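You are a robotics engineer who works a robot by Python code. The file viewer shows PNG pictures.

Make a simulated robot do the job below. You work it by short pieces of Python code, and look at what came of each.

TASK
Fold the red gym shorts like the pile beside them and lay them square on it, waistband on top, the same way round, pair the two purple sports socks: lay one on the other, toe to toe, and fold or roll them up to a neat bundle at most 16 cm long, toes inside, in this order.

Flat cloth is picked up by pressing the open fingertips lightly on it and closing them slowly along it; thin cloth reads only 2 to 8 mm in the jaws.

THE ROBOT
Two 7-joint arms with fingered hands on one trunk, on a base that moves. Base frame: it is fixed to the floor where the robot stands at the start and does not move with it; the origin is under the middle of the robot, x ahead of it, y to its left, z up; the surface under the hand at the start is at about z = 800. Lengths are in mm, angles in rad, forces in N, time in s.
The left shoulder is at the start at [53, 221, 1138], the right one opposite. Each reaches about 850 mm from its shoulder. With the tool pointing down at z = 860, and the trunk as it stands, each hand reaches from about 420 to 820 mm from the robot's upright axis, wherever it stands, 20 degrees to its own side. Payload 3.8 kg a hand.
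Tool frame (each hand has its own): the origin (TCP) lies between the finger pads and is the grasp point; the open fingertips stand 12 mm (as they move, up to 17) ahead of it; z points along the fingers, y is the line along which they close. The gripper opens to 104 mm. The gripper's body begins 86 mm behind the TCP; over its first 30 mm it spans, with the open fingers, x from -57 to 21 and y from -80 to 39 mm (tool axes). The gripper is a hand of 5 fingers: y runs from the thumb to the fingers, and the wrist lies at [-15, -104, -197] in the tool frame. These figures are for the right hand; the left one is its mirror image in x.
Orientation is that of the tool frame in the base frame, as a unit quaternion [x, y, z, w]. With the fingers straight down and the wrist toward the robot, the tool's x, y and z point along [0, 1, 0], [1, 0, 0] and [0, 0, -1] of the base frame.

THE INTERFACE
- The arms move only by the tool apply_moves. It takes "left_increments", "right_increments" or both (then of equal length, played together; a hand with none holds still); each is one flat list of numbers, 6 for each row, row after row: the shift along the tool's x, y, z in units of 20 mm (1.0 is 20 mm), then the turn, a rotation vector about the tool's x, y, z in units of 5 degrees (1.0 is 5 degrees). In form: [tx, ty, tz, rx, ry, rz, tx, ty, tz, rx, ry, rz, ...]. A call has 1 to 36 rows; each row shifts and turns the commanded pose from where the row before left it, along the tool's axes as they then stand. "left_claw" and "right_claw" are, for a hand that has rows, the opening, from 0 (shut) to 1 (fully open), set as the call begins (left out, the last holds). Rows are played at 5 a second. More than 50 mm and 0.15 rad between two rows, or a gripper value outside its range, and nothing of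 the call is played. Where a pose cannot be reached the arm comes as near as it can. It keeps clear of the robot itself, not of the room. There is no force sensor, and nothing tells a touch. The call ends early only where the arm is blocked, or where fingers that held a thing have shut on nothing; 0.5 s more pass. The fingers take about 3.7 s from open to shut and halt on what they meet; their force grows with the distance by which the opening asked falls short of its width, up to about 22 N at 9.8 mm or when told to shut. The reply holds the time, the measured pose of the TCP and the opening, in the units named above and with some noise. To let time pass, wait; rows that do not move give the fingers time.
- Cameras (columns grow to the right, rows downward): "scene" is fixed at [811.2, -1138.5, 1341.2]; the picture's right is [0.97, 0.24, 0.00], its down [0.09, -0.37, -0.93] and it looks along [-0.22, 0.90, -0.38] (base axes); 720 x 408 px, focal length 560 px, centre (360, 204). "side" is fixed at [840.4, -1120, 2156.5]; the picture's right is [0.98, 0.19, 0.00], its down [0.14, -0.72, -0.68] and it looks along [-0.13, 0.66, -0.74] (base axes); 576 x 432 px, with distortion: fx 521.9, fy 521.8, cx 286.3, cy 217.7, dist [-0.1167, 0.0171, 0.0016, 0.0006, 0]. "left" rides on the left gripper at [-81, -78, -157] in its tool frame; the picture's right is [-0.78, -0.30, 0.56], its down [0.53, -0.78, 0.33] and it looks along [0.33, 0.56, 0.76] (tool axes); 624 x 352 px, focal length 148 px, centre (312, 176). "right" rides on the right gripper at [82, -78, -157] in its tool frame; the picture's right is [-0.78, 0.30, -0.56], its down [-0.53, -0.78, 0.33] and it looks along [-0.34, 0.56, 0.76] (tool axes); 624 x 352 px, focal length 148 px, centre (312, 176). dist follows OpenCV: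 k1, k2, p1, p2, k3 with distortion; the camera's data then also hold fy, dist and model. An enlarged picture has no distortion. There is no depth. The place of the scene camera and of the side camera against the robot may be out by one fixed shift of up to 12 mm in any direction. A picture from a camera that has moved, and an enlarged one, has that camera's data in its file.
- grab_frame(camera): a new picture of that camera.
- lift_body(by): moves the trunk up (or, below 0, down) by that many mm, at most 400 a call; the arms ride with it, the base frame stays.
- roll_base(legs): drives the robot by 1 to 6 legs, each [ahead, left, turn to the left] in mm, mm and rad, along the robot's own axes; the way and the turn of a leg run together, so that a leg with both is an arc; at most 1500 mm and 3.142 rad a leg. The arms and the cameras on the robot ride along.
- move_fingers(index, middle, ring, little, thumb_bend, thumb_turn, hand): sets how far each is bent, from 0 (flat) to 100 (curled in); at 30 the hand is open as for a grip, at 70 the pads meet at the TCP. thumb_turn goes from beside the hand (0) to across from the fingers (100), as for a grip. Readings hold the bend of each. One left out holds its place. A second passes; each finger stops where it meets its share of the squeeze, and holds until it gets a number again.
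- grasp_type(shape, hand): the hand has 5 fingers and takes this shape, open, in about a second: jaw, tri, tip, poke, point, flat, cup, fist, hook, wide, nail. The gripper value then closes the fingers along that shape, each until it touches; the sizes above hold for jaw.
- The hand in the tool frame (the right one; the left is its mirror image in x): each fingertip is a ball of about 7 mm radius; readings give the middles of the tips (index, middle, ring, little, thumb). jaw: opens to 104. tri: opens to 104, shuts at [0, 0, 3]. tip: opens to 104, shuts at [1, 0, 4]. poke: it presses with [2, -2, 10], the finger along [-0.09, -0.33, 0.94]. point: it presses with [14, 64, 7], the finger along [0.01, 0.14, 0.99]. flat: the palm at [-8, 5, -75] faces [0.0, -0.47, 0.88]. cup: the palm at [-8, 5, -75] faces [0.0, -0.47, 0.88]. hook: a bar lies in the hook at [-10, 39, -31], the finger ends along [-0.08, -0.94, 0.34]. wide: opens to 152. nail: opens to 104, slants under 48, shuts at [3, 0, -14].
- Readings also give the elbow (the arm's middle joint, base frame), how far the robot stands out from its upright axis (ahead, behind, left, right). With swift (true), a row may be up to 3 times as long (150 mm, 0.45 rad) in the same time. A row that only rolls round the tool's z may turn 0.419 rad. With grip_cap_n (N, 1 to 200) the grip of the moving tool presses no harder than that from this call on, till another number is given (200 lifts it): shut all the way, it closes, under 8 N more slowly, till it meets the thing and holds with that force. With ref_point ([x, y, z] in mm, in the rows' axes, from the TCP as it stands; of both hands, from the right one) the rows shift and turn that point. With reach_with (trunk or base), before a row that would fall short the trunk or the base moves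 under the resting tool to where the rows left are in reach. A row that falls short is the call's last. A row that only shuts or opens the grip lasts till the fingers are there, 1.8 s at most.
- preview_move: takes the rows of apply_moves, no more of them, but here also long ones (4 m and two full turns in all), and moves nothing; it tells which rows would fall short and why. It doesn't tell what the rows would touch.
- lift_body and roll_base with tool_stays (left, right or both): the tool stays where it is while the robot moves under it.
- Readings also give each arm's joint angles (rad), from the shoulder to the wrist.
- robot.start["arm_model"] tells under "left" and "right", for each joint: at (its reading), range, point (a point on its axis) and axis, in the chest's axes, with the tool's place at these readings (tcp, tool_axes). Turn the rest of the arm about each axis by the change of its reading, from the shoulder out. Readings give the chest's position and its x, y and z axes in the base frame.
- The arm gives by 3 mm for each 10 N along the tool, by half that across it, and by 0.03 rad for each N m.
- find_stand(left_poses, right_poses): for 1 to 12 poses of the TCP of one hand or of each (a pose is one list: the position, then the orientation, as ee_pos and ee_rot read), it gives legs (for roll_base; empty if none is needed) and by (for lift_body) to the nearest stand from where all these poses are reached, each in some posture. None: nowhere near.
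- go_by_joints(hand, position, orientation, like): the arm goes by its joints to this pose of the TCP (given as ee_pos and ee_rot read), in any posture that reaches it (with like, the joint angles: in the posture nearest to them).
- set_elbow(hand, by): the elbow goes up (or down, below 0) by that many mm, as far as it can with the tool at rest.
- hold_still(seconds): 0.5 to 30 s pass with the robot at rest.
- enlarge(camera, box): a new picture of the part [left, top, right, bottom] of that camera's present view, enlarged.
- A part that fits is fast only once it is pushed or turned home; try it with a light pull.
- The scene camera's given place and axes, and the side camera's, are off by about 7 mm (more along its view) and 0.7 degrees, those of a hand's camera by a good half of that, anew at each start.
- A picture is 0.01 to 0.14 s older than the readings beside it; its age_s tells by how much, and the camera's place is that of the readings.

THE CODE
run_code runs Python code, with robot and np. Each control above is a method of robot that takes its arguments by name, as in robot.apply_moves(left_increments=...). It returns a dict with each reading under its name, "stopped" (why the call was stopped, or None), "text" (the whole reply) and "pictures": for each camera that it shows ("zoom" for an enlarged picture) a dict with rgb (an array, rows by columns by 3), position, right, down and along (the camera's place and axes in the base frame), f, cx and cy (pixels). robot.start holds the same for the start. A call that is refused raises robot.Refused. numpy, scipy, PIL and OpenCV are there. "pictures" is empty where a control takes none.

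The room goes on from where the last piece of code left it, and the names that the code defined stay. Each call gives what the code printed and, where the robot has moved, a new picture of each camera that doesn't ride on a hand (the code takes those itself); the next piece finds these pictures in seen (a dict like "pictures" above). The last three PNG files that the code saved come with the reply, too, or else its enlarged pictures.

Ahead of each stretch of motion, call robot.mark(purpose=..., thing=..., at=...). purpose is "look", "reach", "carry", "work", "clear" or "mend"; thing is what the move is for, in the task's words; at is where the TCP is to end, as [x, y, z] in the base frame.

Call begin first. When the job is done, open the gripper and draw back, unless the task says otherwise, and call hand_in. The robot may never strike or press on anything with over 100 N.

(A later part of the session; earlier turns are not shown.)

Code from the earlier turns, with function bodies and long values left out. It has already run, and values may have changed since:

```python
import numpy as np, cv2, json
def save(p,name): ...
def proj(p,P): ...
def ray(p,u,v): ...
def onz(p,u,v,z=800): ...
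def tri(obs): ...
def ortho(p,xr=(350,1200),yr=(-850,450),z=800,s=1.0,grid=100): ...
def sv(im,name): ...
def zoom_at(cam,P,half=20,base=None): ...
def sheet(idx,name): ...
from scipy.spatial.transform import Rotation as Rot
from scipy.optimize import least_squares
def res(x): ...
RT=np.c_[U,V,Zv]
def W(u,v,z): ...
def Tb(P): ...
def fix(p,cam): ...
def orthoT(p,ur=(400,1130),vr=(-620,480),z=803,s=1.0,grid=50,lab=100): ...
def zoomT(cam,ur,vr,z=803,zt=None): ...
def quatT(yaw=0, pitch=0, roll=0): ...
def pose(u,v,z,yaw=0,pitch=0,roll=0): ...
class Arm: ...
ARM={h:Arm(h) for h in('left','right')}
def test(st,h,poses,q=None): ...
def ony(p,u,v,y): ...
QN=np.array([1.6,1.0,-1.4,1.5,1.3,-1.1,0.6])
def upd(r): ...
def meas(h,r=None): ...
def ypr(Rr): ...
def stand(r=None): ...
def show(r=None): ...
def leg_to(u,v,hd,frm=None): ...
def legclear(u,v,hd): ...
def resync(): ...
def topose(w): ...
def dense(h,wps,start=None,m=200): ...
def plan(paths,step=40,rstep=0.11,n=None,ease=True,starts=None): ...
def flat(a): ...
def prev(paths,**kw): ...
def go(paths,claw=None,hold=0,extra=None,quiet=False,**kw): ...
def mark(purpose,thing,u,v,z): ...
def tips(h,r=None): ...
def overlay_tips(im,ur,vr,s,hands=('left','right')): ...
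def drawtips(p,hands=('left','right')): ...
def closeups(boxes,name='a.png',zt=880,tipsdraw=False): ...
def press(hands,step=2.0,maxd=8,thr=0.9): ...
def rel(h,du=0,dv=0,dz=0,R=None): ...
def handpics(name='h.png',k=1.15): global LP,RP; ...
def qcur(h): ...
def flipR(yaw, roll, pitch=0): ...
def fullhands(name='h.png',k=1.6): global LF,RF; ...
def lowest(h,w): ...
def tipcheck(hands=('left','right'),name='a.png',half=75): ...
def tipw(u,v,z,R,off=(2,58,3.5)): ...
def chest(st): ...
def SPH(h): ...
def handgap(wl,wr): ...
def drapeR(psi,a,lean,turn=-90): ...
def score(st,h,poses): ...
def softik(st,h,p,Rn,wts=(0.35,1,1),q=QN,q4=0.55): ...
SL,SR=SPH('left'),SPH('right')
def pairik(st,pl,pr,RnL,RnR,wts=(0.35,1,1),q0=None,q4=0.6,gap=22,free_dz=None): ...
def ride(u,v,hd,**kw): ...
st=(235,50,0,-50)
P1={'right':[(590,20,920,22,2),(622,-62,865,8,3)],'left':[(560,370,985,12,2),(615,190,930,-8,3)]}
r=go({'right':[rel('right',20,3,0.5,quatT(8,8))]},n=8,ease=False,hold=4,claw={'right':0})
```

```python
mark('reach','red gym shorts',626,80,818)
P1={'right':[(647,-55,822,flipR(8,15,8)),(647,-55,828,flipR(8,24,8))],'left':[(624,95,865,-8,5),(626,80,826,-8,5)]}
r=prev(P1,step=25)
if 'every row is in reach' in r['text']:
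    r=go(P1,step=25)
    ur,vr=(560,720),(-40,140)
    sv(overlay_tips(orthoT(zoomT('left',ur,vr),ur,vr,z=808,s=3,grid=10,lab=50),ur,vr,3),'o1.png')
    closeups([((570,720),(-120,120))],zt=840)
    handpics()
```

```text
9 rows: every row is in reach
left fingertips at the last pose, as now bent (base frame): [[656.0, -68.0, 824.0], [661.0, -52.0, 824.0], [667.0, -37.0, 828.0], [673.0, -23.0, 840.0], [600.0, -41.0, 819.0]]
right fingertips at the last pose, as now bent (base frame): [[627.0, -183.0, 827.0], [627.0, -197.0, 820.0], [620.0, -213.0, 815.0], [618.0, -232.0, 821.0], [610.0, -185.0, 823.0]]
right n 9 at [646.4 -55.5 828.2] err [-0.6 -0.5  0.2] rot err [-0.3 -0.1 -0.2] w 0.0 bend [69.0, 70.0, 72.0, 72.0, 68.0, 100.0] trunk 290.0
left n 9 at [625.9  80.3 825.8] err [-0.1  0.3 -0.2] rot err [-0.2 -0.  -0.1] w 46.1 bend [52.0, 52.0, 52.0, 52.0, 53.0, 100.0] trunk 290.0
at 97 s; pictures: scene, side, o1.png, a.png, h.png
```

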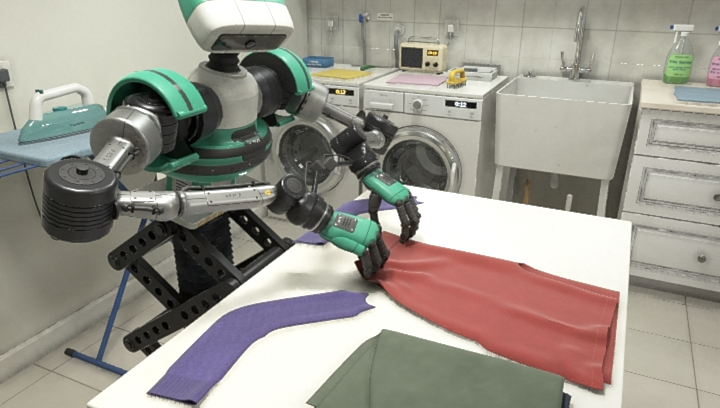

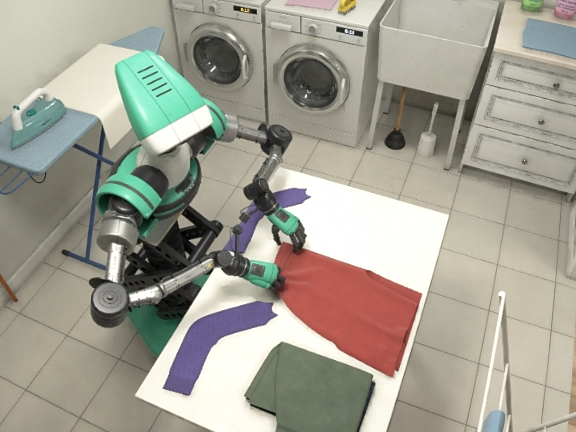

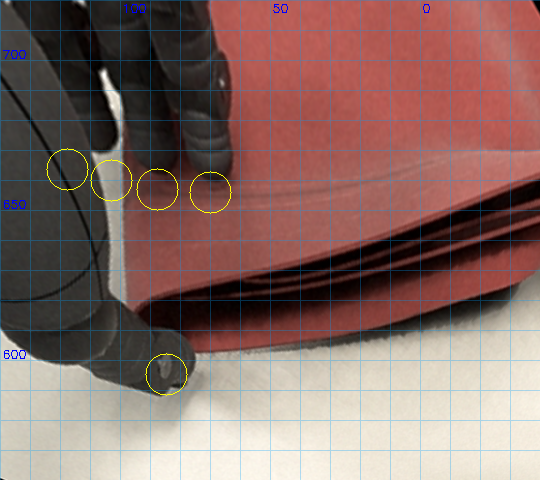

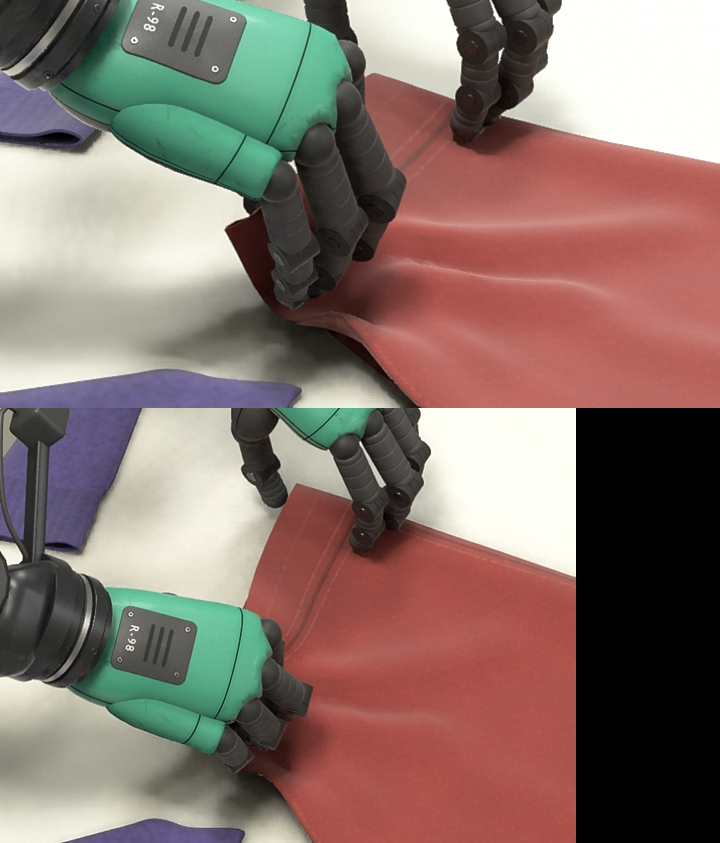

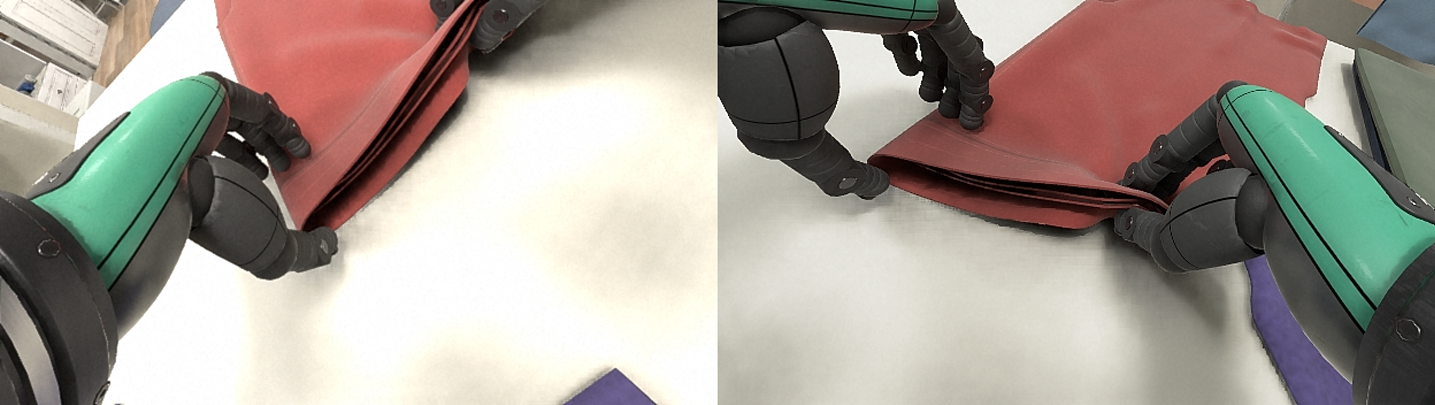

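```python
r=go({'left':[rel('left',0,0,-5)]},n=2)
press(['left'],step=2.0,maxd=8,thr=0.8)
mark('work','red gym shorts',646,77,818)
r=go({'left':[rel('left',20,-3,1.0,quatT(-8,8))]},n=8,ease=False,hold=4,claw={'left':0})
print(r['left_fingertips'])
closeups([((570,720),(-120,120))],zt=840,name='b.png')
mark('work','red gym shorts',640,90,920)
r=go({'left':[(644,82,860,flipR(-7,-7,8)),(640,92,920,flipR(-6,-14,10))],'right':[(644,-54,860,flipR(7,20,8)),(640,-44,914,flipR(6,16,10))]},step=22)
closeups([((570,900),(-160,120))],zt=930)
fullhands()
```

```text
left n 2 at [625.4  79.8 820.8] err [-0.6 -0.2 -0.2] rot err [-0.2 -0.  -0.1] w 46.1 bend [52.0, 52.0, 52.0, 52.0, 53.0, 100.0] trunk 290.0
left z 818.4 give -0.4 rot [-0.2 -0.  -0.1] w 46.1 [52.0, 52.0, 52.0, 52.0, 53.0, 100.0]
left z 817.4 give 0.6 rot [-0.2 -0.  -0.1] w 46.1 [52.0, 52.0, 52.0, 52.0, 53.0, 100.0]
left z 817.2 give 2.4 rot [-0.2 -0.  -0.1] w 47.1 [52.0, 52.0, 52.0, 52.0, 52.0, 100.0]
left n 12 at [646.   77.2 819.4] err [-0.   0.2  3.4] rot err [ 0.1 -0.4  0. ] w 0.0 bend [67.0, 69.0, 72.0, 72.0, 70.0, 100.0] trunk 290.0
[[-8.8, 4.5, 4.5], [10.7, 6.3, 5.3], [26.5, 0.3, 1.1], [42.3, 1.6, -12.1], [-0.7, -10.2, 3.8]]
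left n 7 at [639.3  93.  919.3] err [-0.7  1.  -0.7] rot err [ 0.1 -0.2 -0.1] w 0.0 bend [66.0, 69.0, 72.0, 72.0, 70.0, 100.0] trunk 290.0
right n 7 at [640.1 -44.3 914.4] err [ 0.1 -0.3  0.4] rot err [0.2 0.1 0. ] w 0.0 bend [69.0, 70.0, 72.0, 72.0, 68.0, 100.0] trunk 290.0
at 105 s; pictures: scene, side, b.png, a.png, h.png
```

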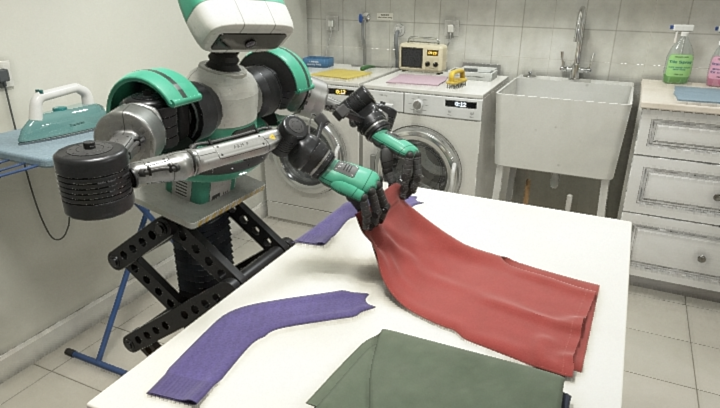

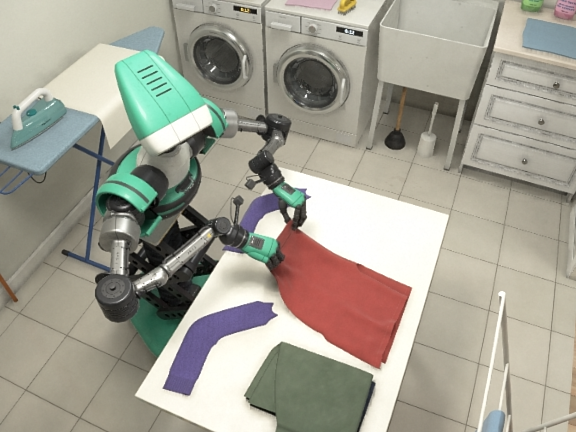

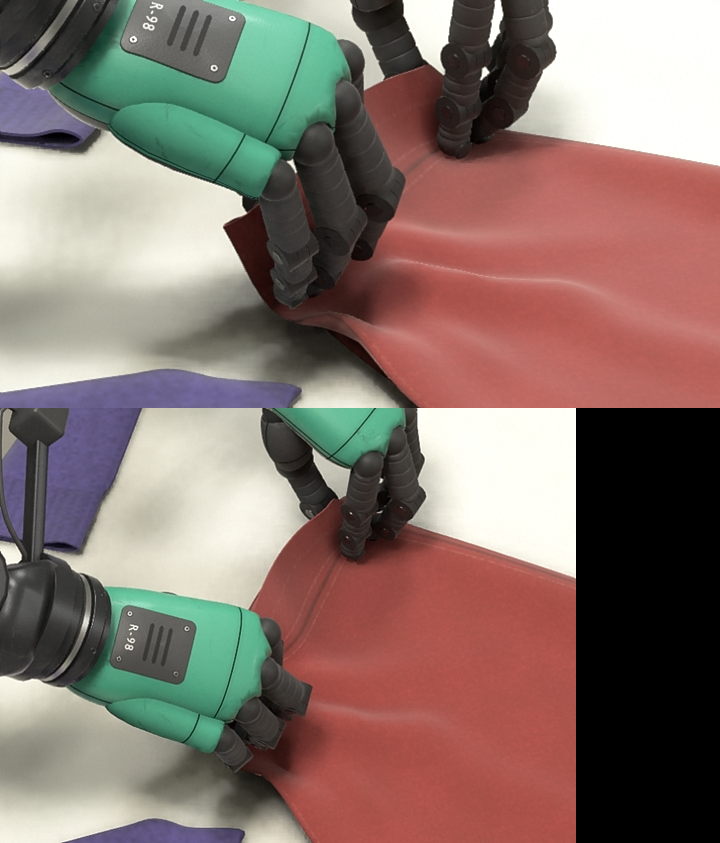

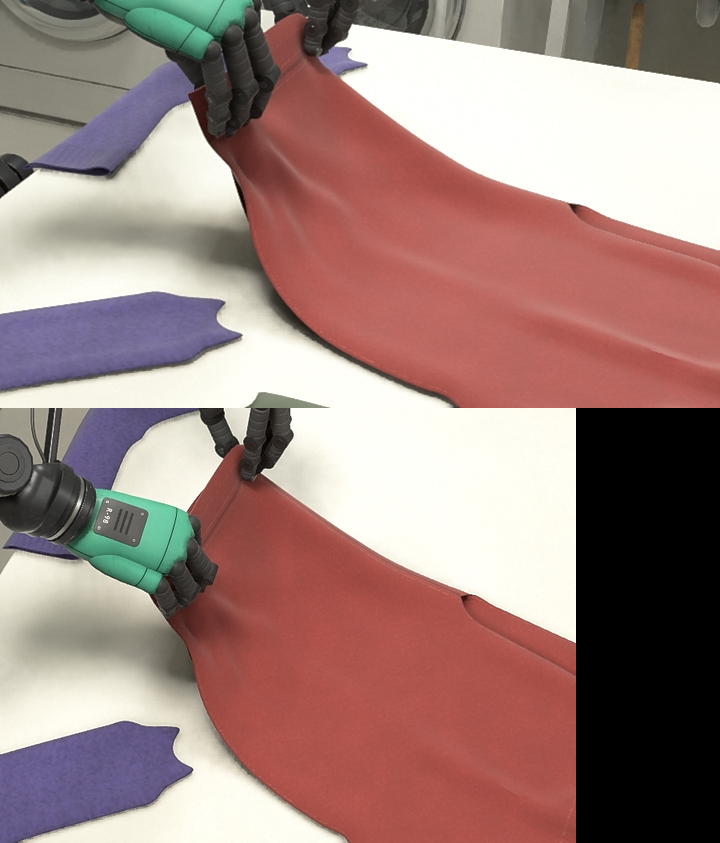

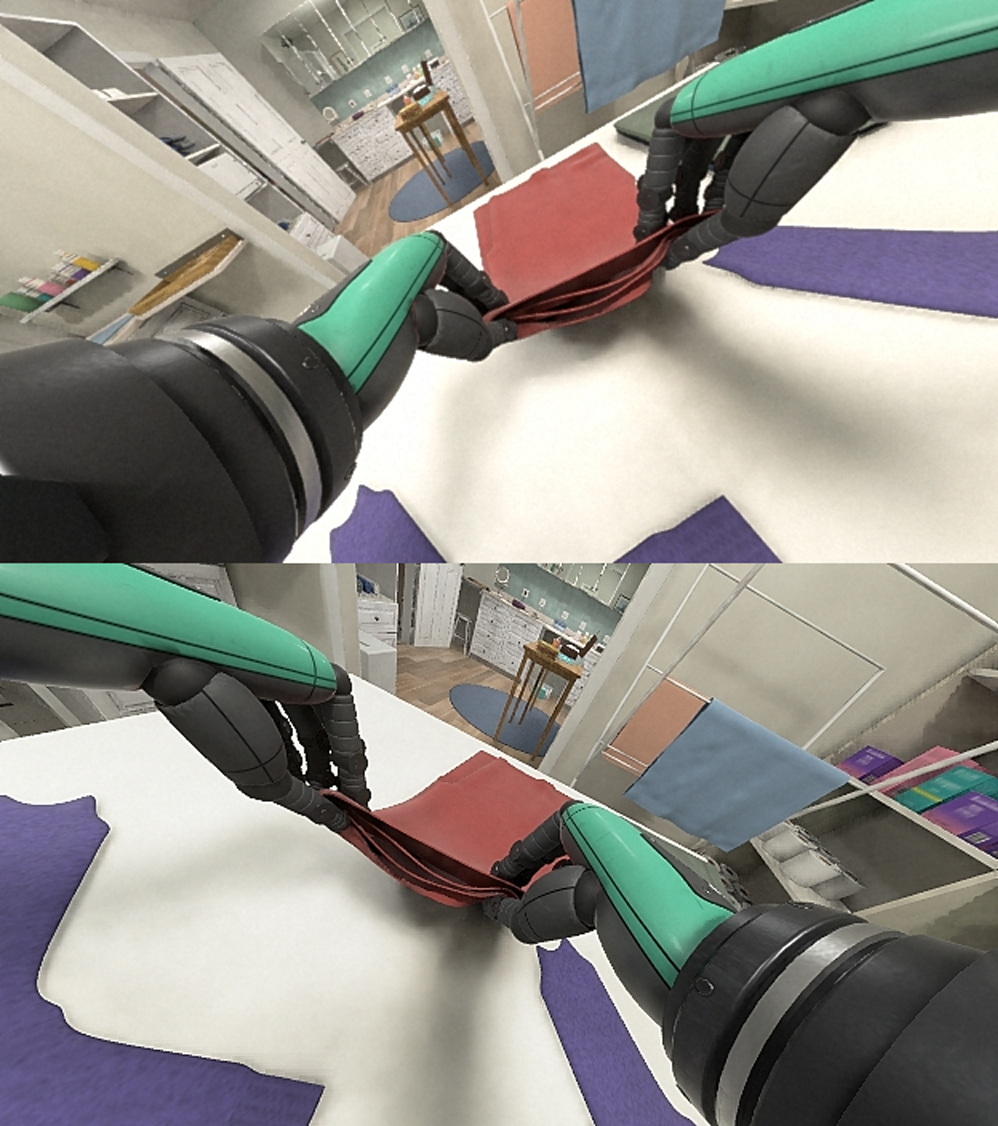

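```python
mark('work','red gym shorts',665,135,1045)
P1={'left':[(645,122,975,flipR(-6,-15,8)),(665,136,1046,flipR(-6,-15,4))],'right':[(645,-15,972,flipR(6,16,8)),(665,-1,1044,flipR(6,16,4))]}
r=go(P1,step=24); show()
closeups([((600,1050),(-200,160))],zt=1060)
ur,vr=(570,1110),(-260,220)
sv(np.hstack([orthoT(zoomT(c,ur,vr),ur,vr,z=808,s=1.3) for c in('side','scene')]),'o1.png')
fullhands()
```

```text
left n 8 at [ 664.5  136.2 1045.3] err [-0.5  0.2 -0.7] rot err [-0.  -0.1  0.2] w 0.0 bend [66.0, 70.0, 72.0, 72.0, 70.0, 100.0] trunk 290.0
right n 8 at [ 665.2   -1.2 1043.2] err [ 0.2 -0.2 -0.8] rot err [ 0.  -0.  -0.1] w 0.0 bend [69.0, 70.0, 72.0, 72.0, 68.0, 100.0] trunk 290.0
t 107.0 stand [159.5  45.1   0.7] trunk [-166.0, 290.0] chest [199.5, 8.3, 1089.5]
left [ 664.5  136.2 1045.3] ypr [ -4.6   5.5 -15. ] w 0.0 q [ 1.48  0.76 -0.77  2.13  1.09 -1.63  1.09] elb [ 448.  461. 1031.]
right [ 665.2   -1.2 1043.2] ypr [ 4.6  5.5 16. ] w 0.0 q [ 1.98  0.88 -1.34  2.12  1.27 -1.33  1.3 ] elb [ 439. -376. 1127.]
at 108 s; pictures: scene, side, a.png, o1.png, h.png
```

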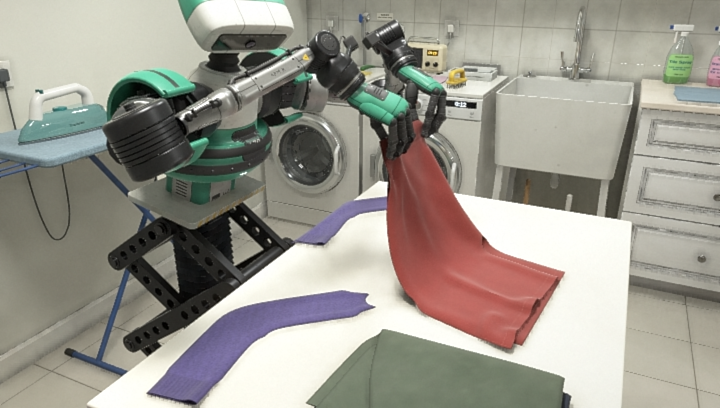

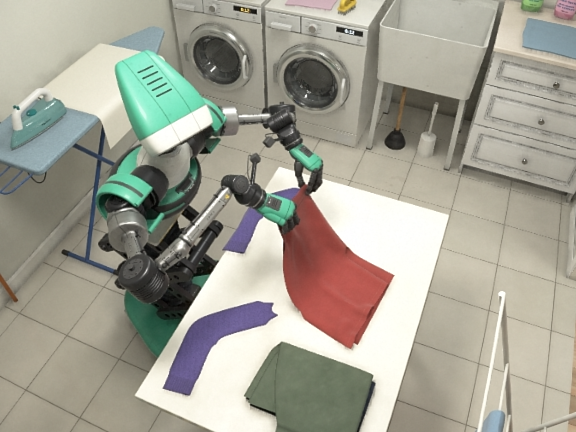

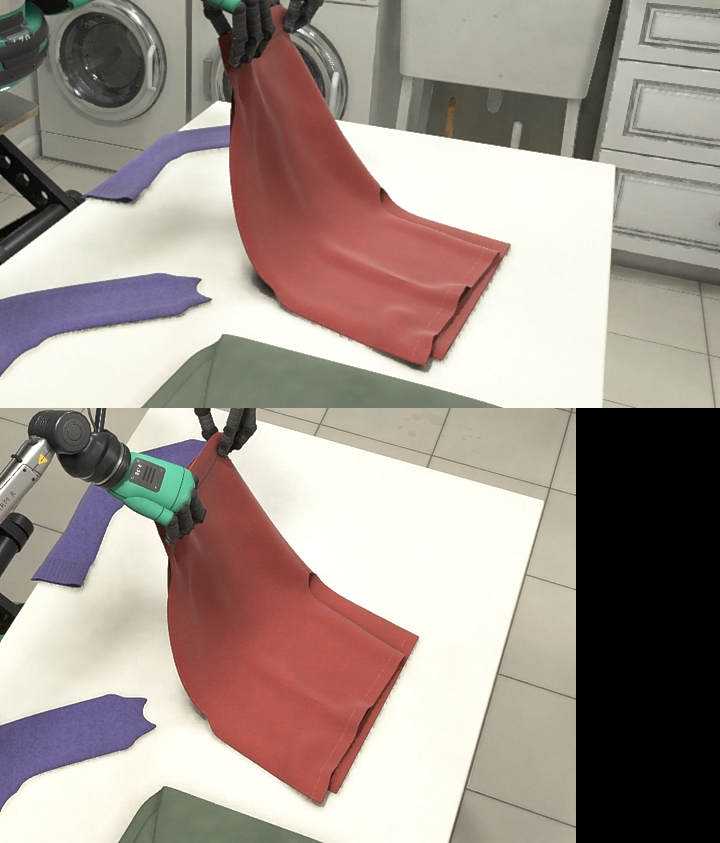

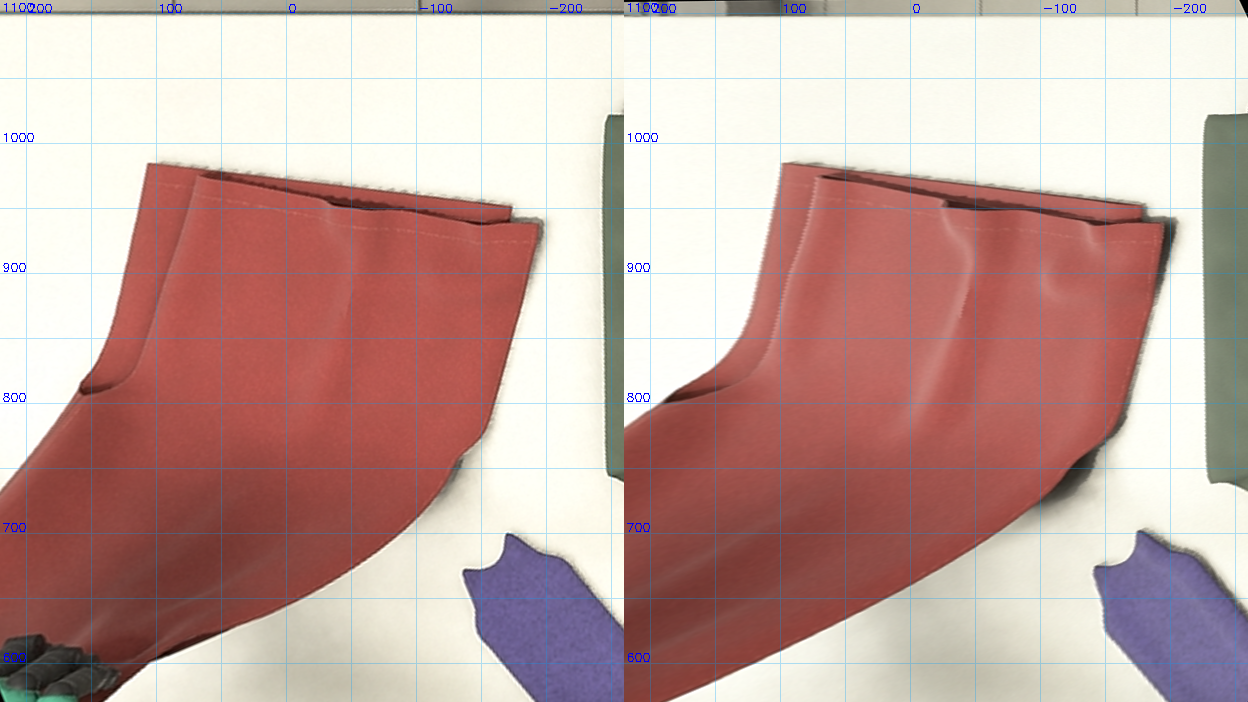

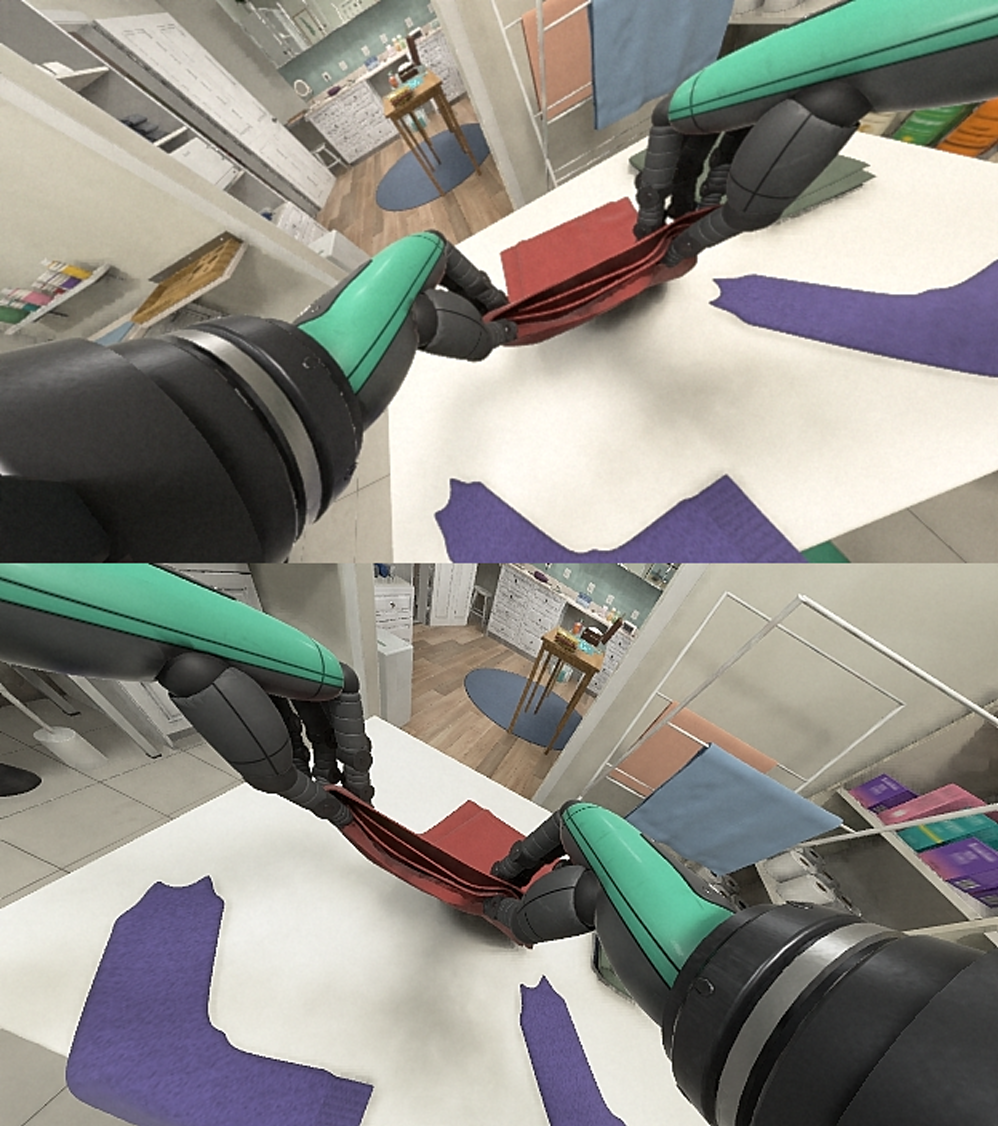

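```python
A0=np.array([985,107.]); aa=np.array([0.993,-0.117]); bb=np.array([0.117,0.993])
def LG(a,b,z,R): p=A0+a*aa+b*bb; return (p[0],p[1],z,R)
def RL_(p): return Rot.from_euler('z',np.radians(-6.7))*flipR(-6,-15,p)
def RR_(p): return Rot.from_euler('z',np.radians(-6.7))*flipR(6,16,p)
print(legclear(228,82,-4.5))
mark('work','red gym shorts',960,105,870)
r=ride(228,82,-4.5); show()
P1={'left':[LG(-206,-3,1040,RL_(0)),LG(-135,-3,975,RL_(-4)),LG(-70,-3,910,RL_(-8))],'right':[LG(-206,-140,1040,RR_(0)),LG(-135,-140,975,RR_(-4)),LG(-70,-140,910,RR_(-8))]}
r=prev(P1,step=22)
if 'every row is in reach' in r['text']:
    r=go(P1,step=22)
    closeups([((680,1050),(-200,160))],zt=930)
    ur,vr=(650,1110),(-260,220)
    sv(np.hstack([orthoT(zoomT(c,ur,vr),ur,vr,z=810,s=1.3) for c in('side','scene')]),'o1.png')
    fullhands()
```

```text
[52, 59, 328, 335, 355, 441]
t 109.6 stand [230.6  87.2  -4.5] trunk [-166.0, 290.0] chest [272.7, 27.7, 1089.4]
left [ 737.9  128.2 1045.7] ypr [ -9.7   5.5 -15. ] w 0.0 q [ 1.47  0.76 -0.77  2.13  1.09 -1.63  1.09] elb [ 551.  471. 1031.]
right [ 726.5   -8.5 1043.7] ypr [-0.5  5.5 16. ] w 0.0 q [ 1.98  0.88 -1.34  2.12  1.27 -1.33  1.31] elb [ 468. -362. 1127.]
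13 rows: every row is in reach
left fingertips at the last pose, as now bent (base frame): [[922.0, -88.0, 906.0], [929.0, -74.0, 901.0], [930.0, -57.0, 902.0], [941.0, -42.0, 910.0], [911.0, -77.0, 908.0]]
right fingertips at the last pose, as now bent (base frame): [[881.0, -203.0, 906.0], [878.0, -220.0, 902.0], [870.0, -236.0, 901.0], [868.0, -254.0, 909.0], [864.0, -207.0, 908.0]]
left n 13 at [916.  112.3 910.3] err [0.8 0.1 0.3] rot err [-0.1 -0.1  0.2] w 0.0 bend [66.0, 70.0, 72.0, 72.0, 70.0, 100.0] trunk 290.0
right n 13 at [900.3 -23.3 909.3] err [ 1.2  0.5 -0.7] rot err [ 0.  -0.2  0.1] w 0.0 bend [69.0, 71.0, 72.0, 72.0, 68.0, 100.0] trunk 290.0
at 113 s; pictures: scene, side, a.png, o1.png, h.png
```

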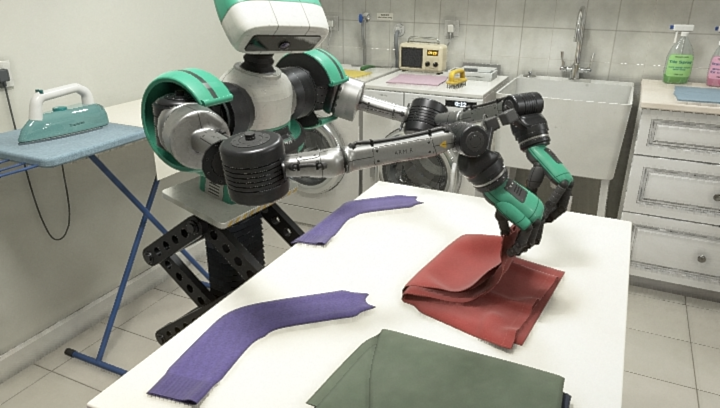

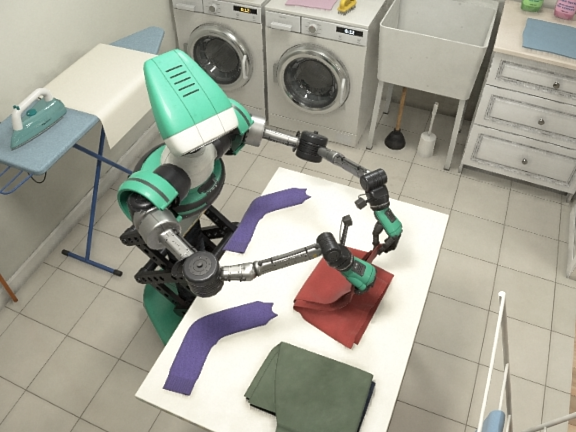

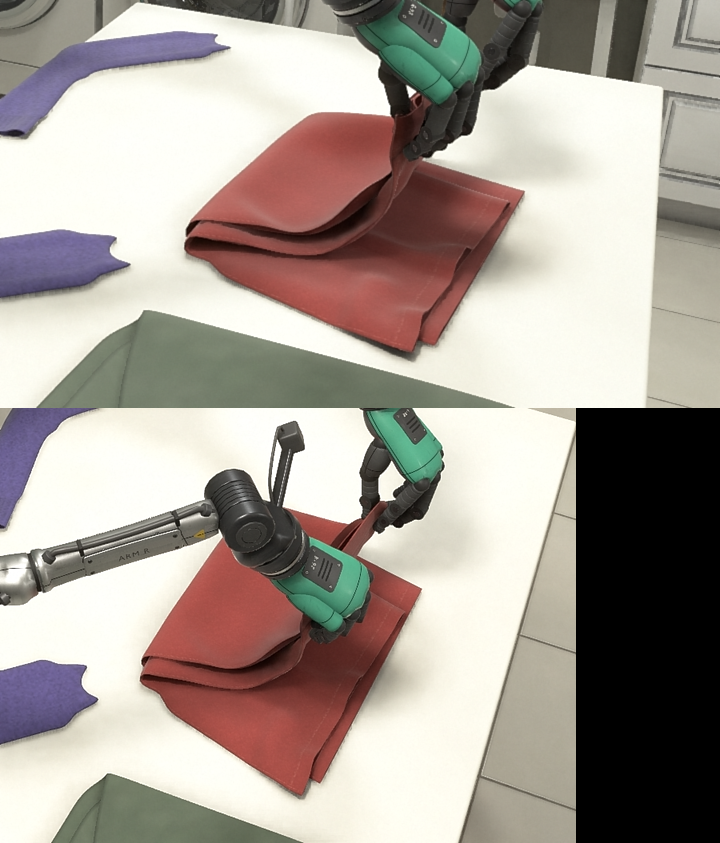

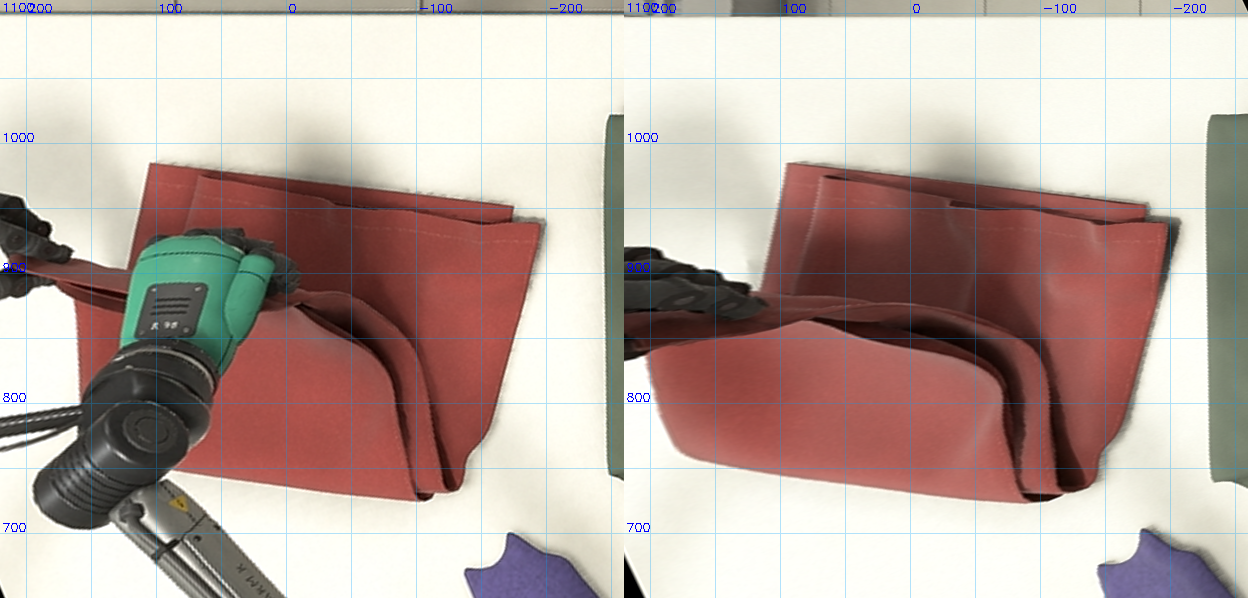

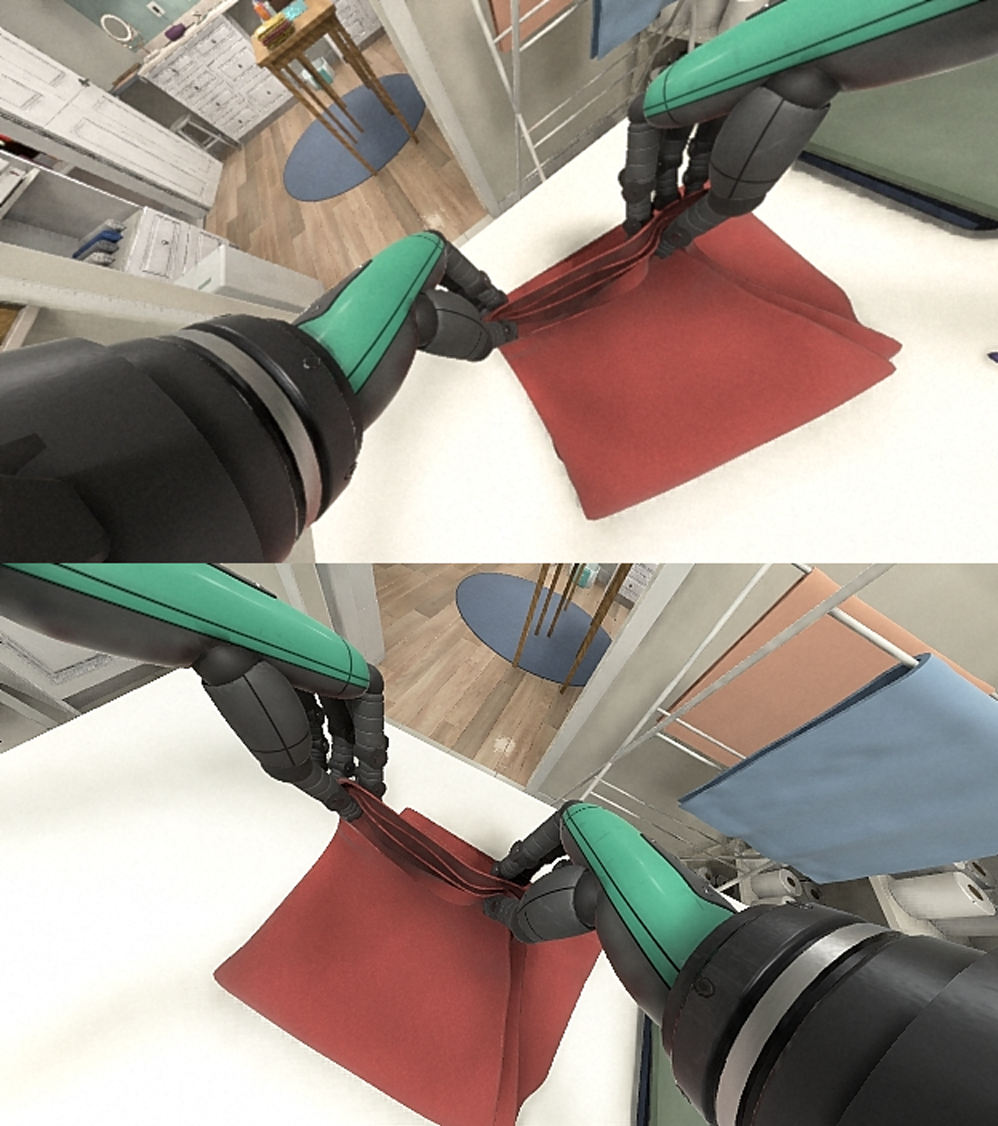

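```python
mark('work','red gym shorts',1012,100,845)
P1={'left':[LG(-15,-4,875,RL_(-2)),LG(28,-5,846,RL_(3))],'right':[LG(-15,-141,873,RR_(-2)),LG(28,-142,842,RR_(3))]}
r=prev(P1,step=16)
if 'every row is in reach' in r['text']:
    r=go(P1,step=16); show()
    closeups([((720,1080),(-200,160))],zt=880)
    ur,vr=(680,1110),(-230,180)
    sv(np.hstack([orthoT(zoomT(c,ur,vr),ur,vr,z=815,s=1.15) for c in('side','left','right')]),'o1.png')
    fullhands()
```

```text
10 rows: every row is in reach
left fingertips at the last pose, as now bent (base frame): [[1015.0, -122.0, 843.0], [1022.0, -107.0, 838.0], [1023.0, -90.0, 838.0], [1031.0, -75.0, 847.0], [1003.0, -111.0, 842.0]]
right fingertips at the last pose, as now bent (base frame): [[974.0, -236.0, 839.0], [971.0, -254.0, 835.0], [962.0, -269.0, 833.0], [958.0, -287.0, 842.0], [956.0, -240.0, 838.0]]
left n 10 at [1013.2   99.3  846.3] err [1.  0.6 0.3] rot err [ 0.1 -0.1 -0.2] w 0.0 bend [66.0, 70.0, 72.0, 72.0, 70.0, 100.0] trunk 290.0
right n 10 at [996.3 -36.4 841.6] err [ 0.2  0.8 -0.4] rot err [-0.2  0.   0.1] w 0.0 bend [69.0, 70.0, 72.0, 72.0, 68.0, 100.0] trunk 290.0
t 115.4 stand [230.5  87.1  -4.5] trunk [-166.0, 290.0] chest [273.1, 27.7, 1089.3]
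left [1013.2   99.3  846.3] ypr [-11.9   4.5 -14.9] w 0.0 q [ 1.49  0.17 -0.93  0.66  0.99 -0.9   0.29] elb [ 603.  305. 1012.]
right [996.3 -36.4 841.6] ypr [-1.7  4.5 15.8] w 0.0 q [ 1.64  0.26 -1.45  0.77  1.27 -0.76  0.6 ] elb [ 565. -209. 1040.]
at 116 s; pictures: scene, side, a.png, o1.png, h.png
```

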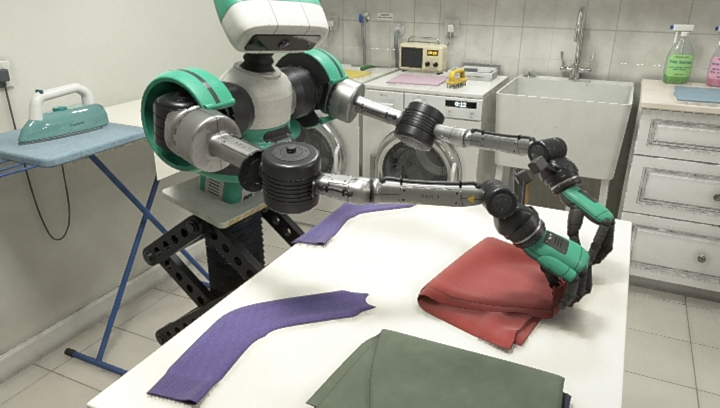

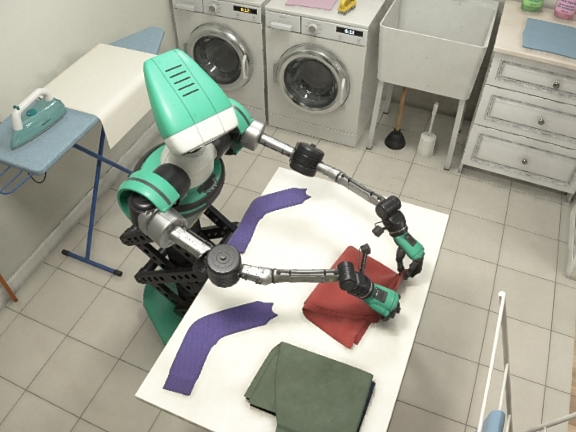

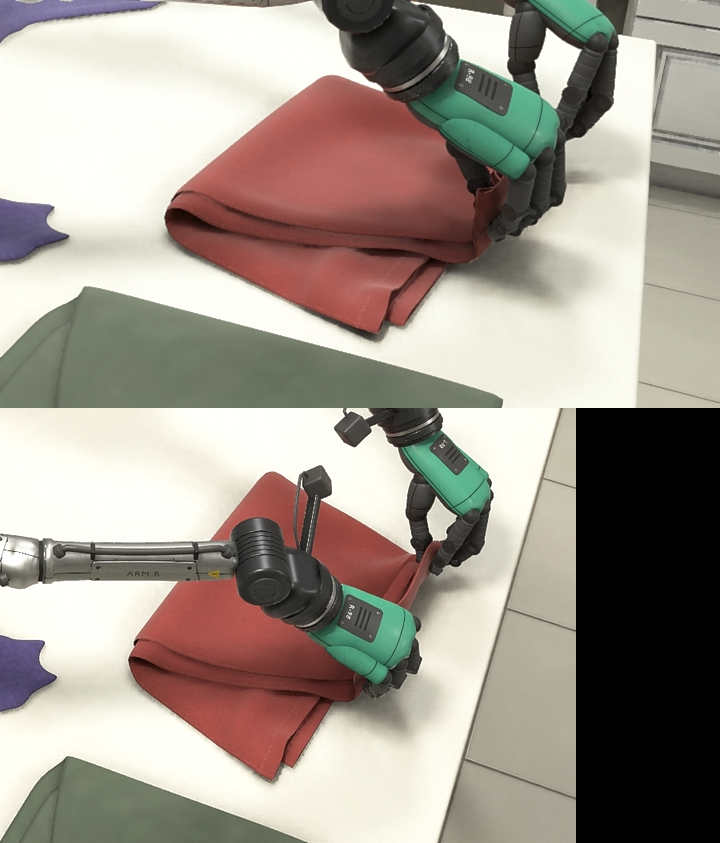

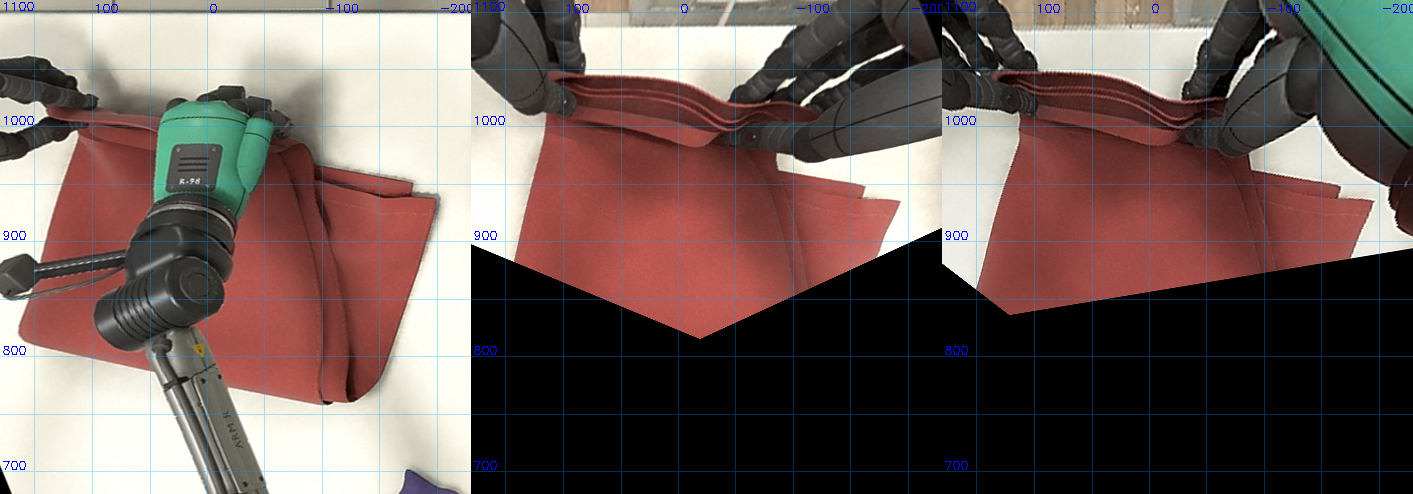

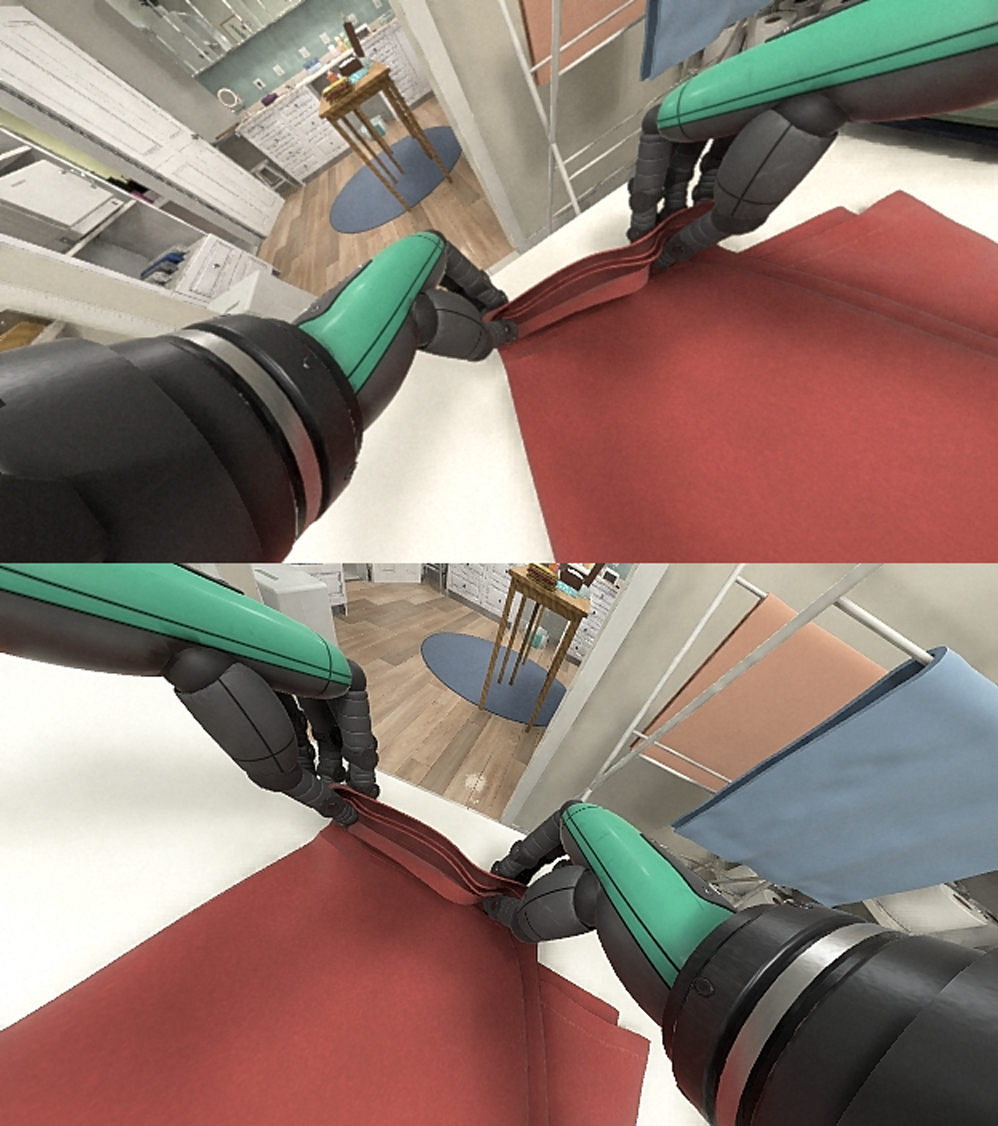

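```python
mark('clear','red gym shorts',1020,110,920)
r=go({'left':[LG(52,-5,840,RL_(14))],'right':[LG(52,-142,838,RR_(14))]},n=8,ease=False,hold=2,claw={'left':0.55,'right':0.55})
closeups([((900,1090),(-120,140))],zt=880,name='b.png')
handpics()
```

```text
left n 10 at [1037.    96.4  840.1] err [1.  0.5 0.1] rot err [-0.  -0.2 -0. ] w 58.0 bend [48.0, 48.0, 48.0, 48.0, 46.0, 100.0] trunk 290.0
right n 10 at [1020.5  -40.1  837.2] err [ 0.5 -0.  -0.8] rot err [0.1 0.  0.1] w 57.2 bend [48.0, 48.0, 48.0, 48.0, 48.0, 100.0] trunk 290.0
at 118 s; pictures: scene, side, b.png, h.png
```

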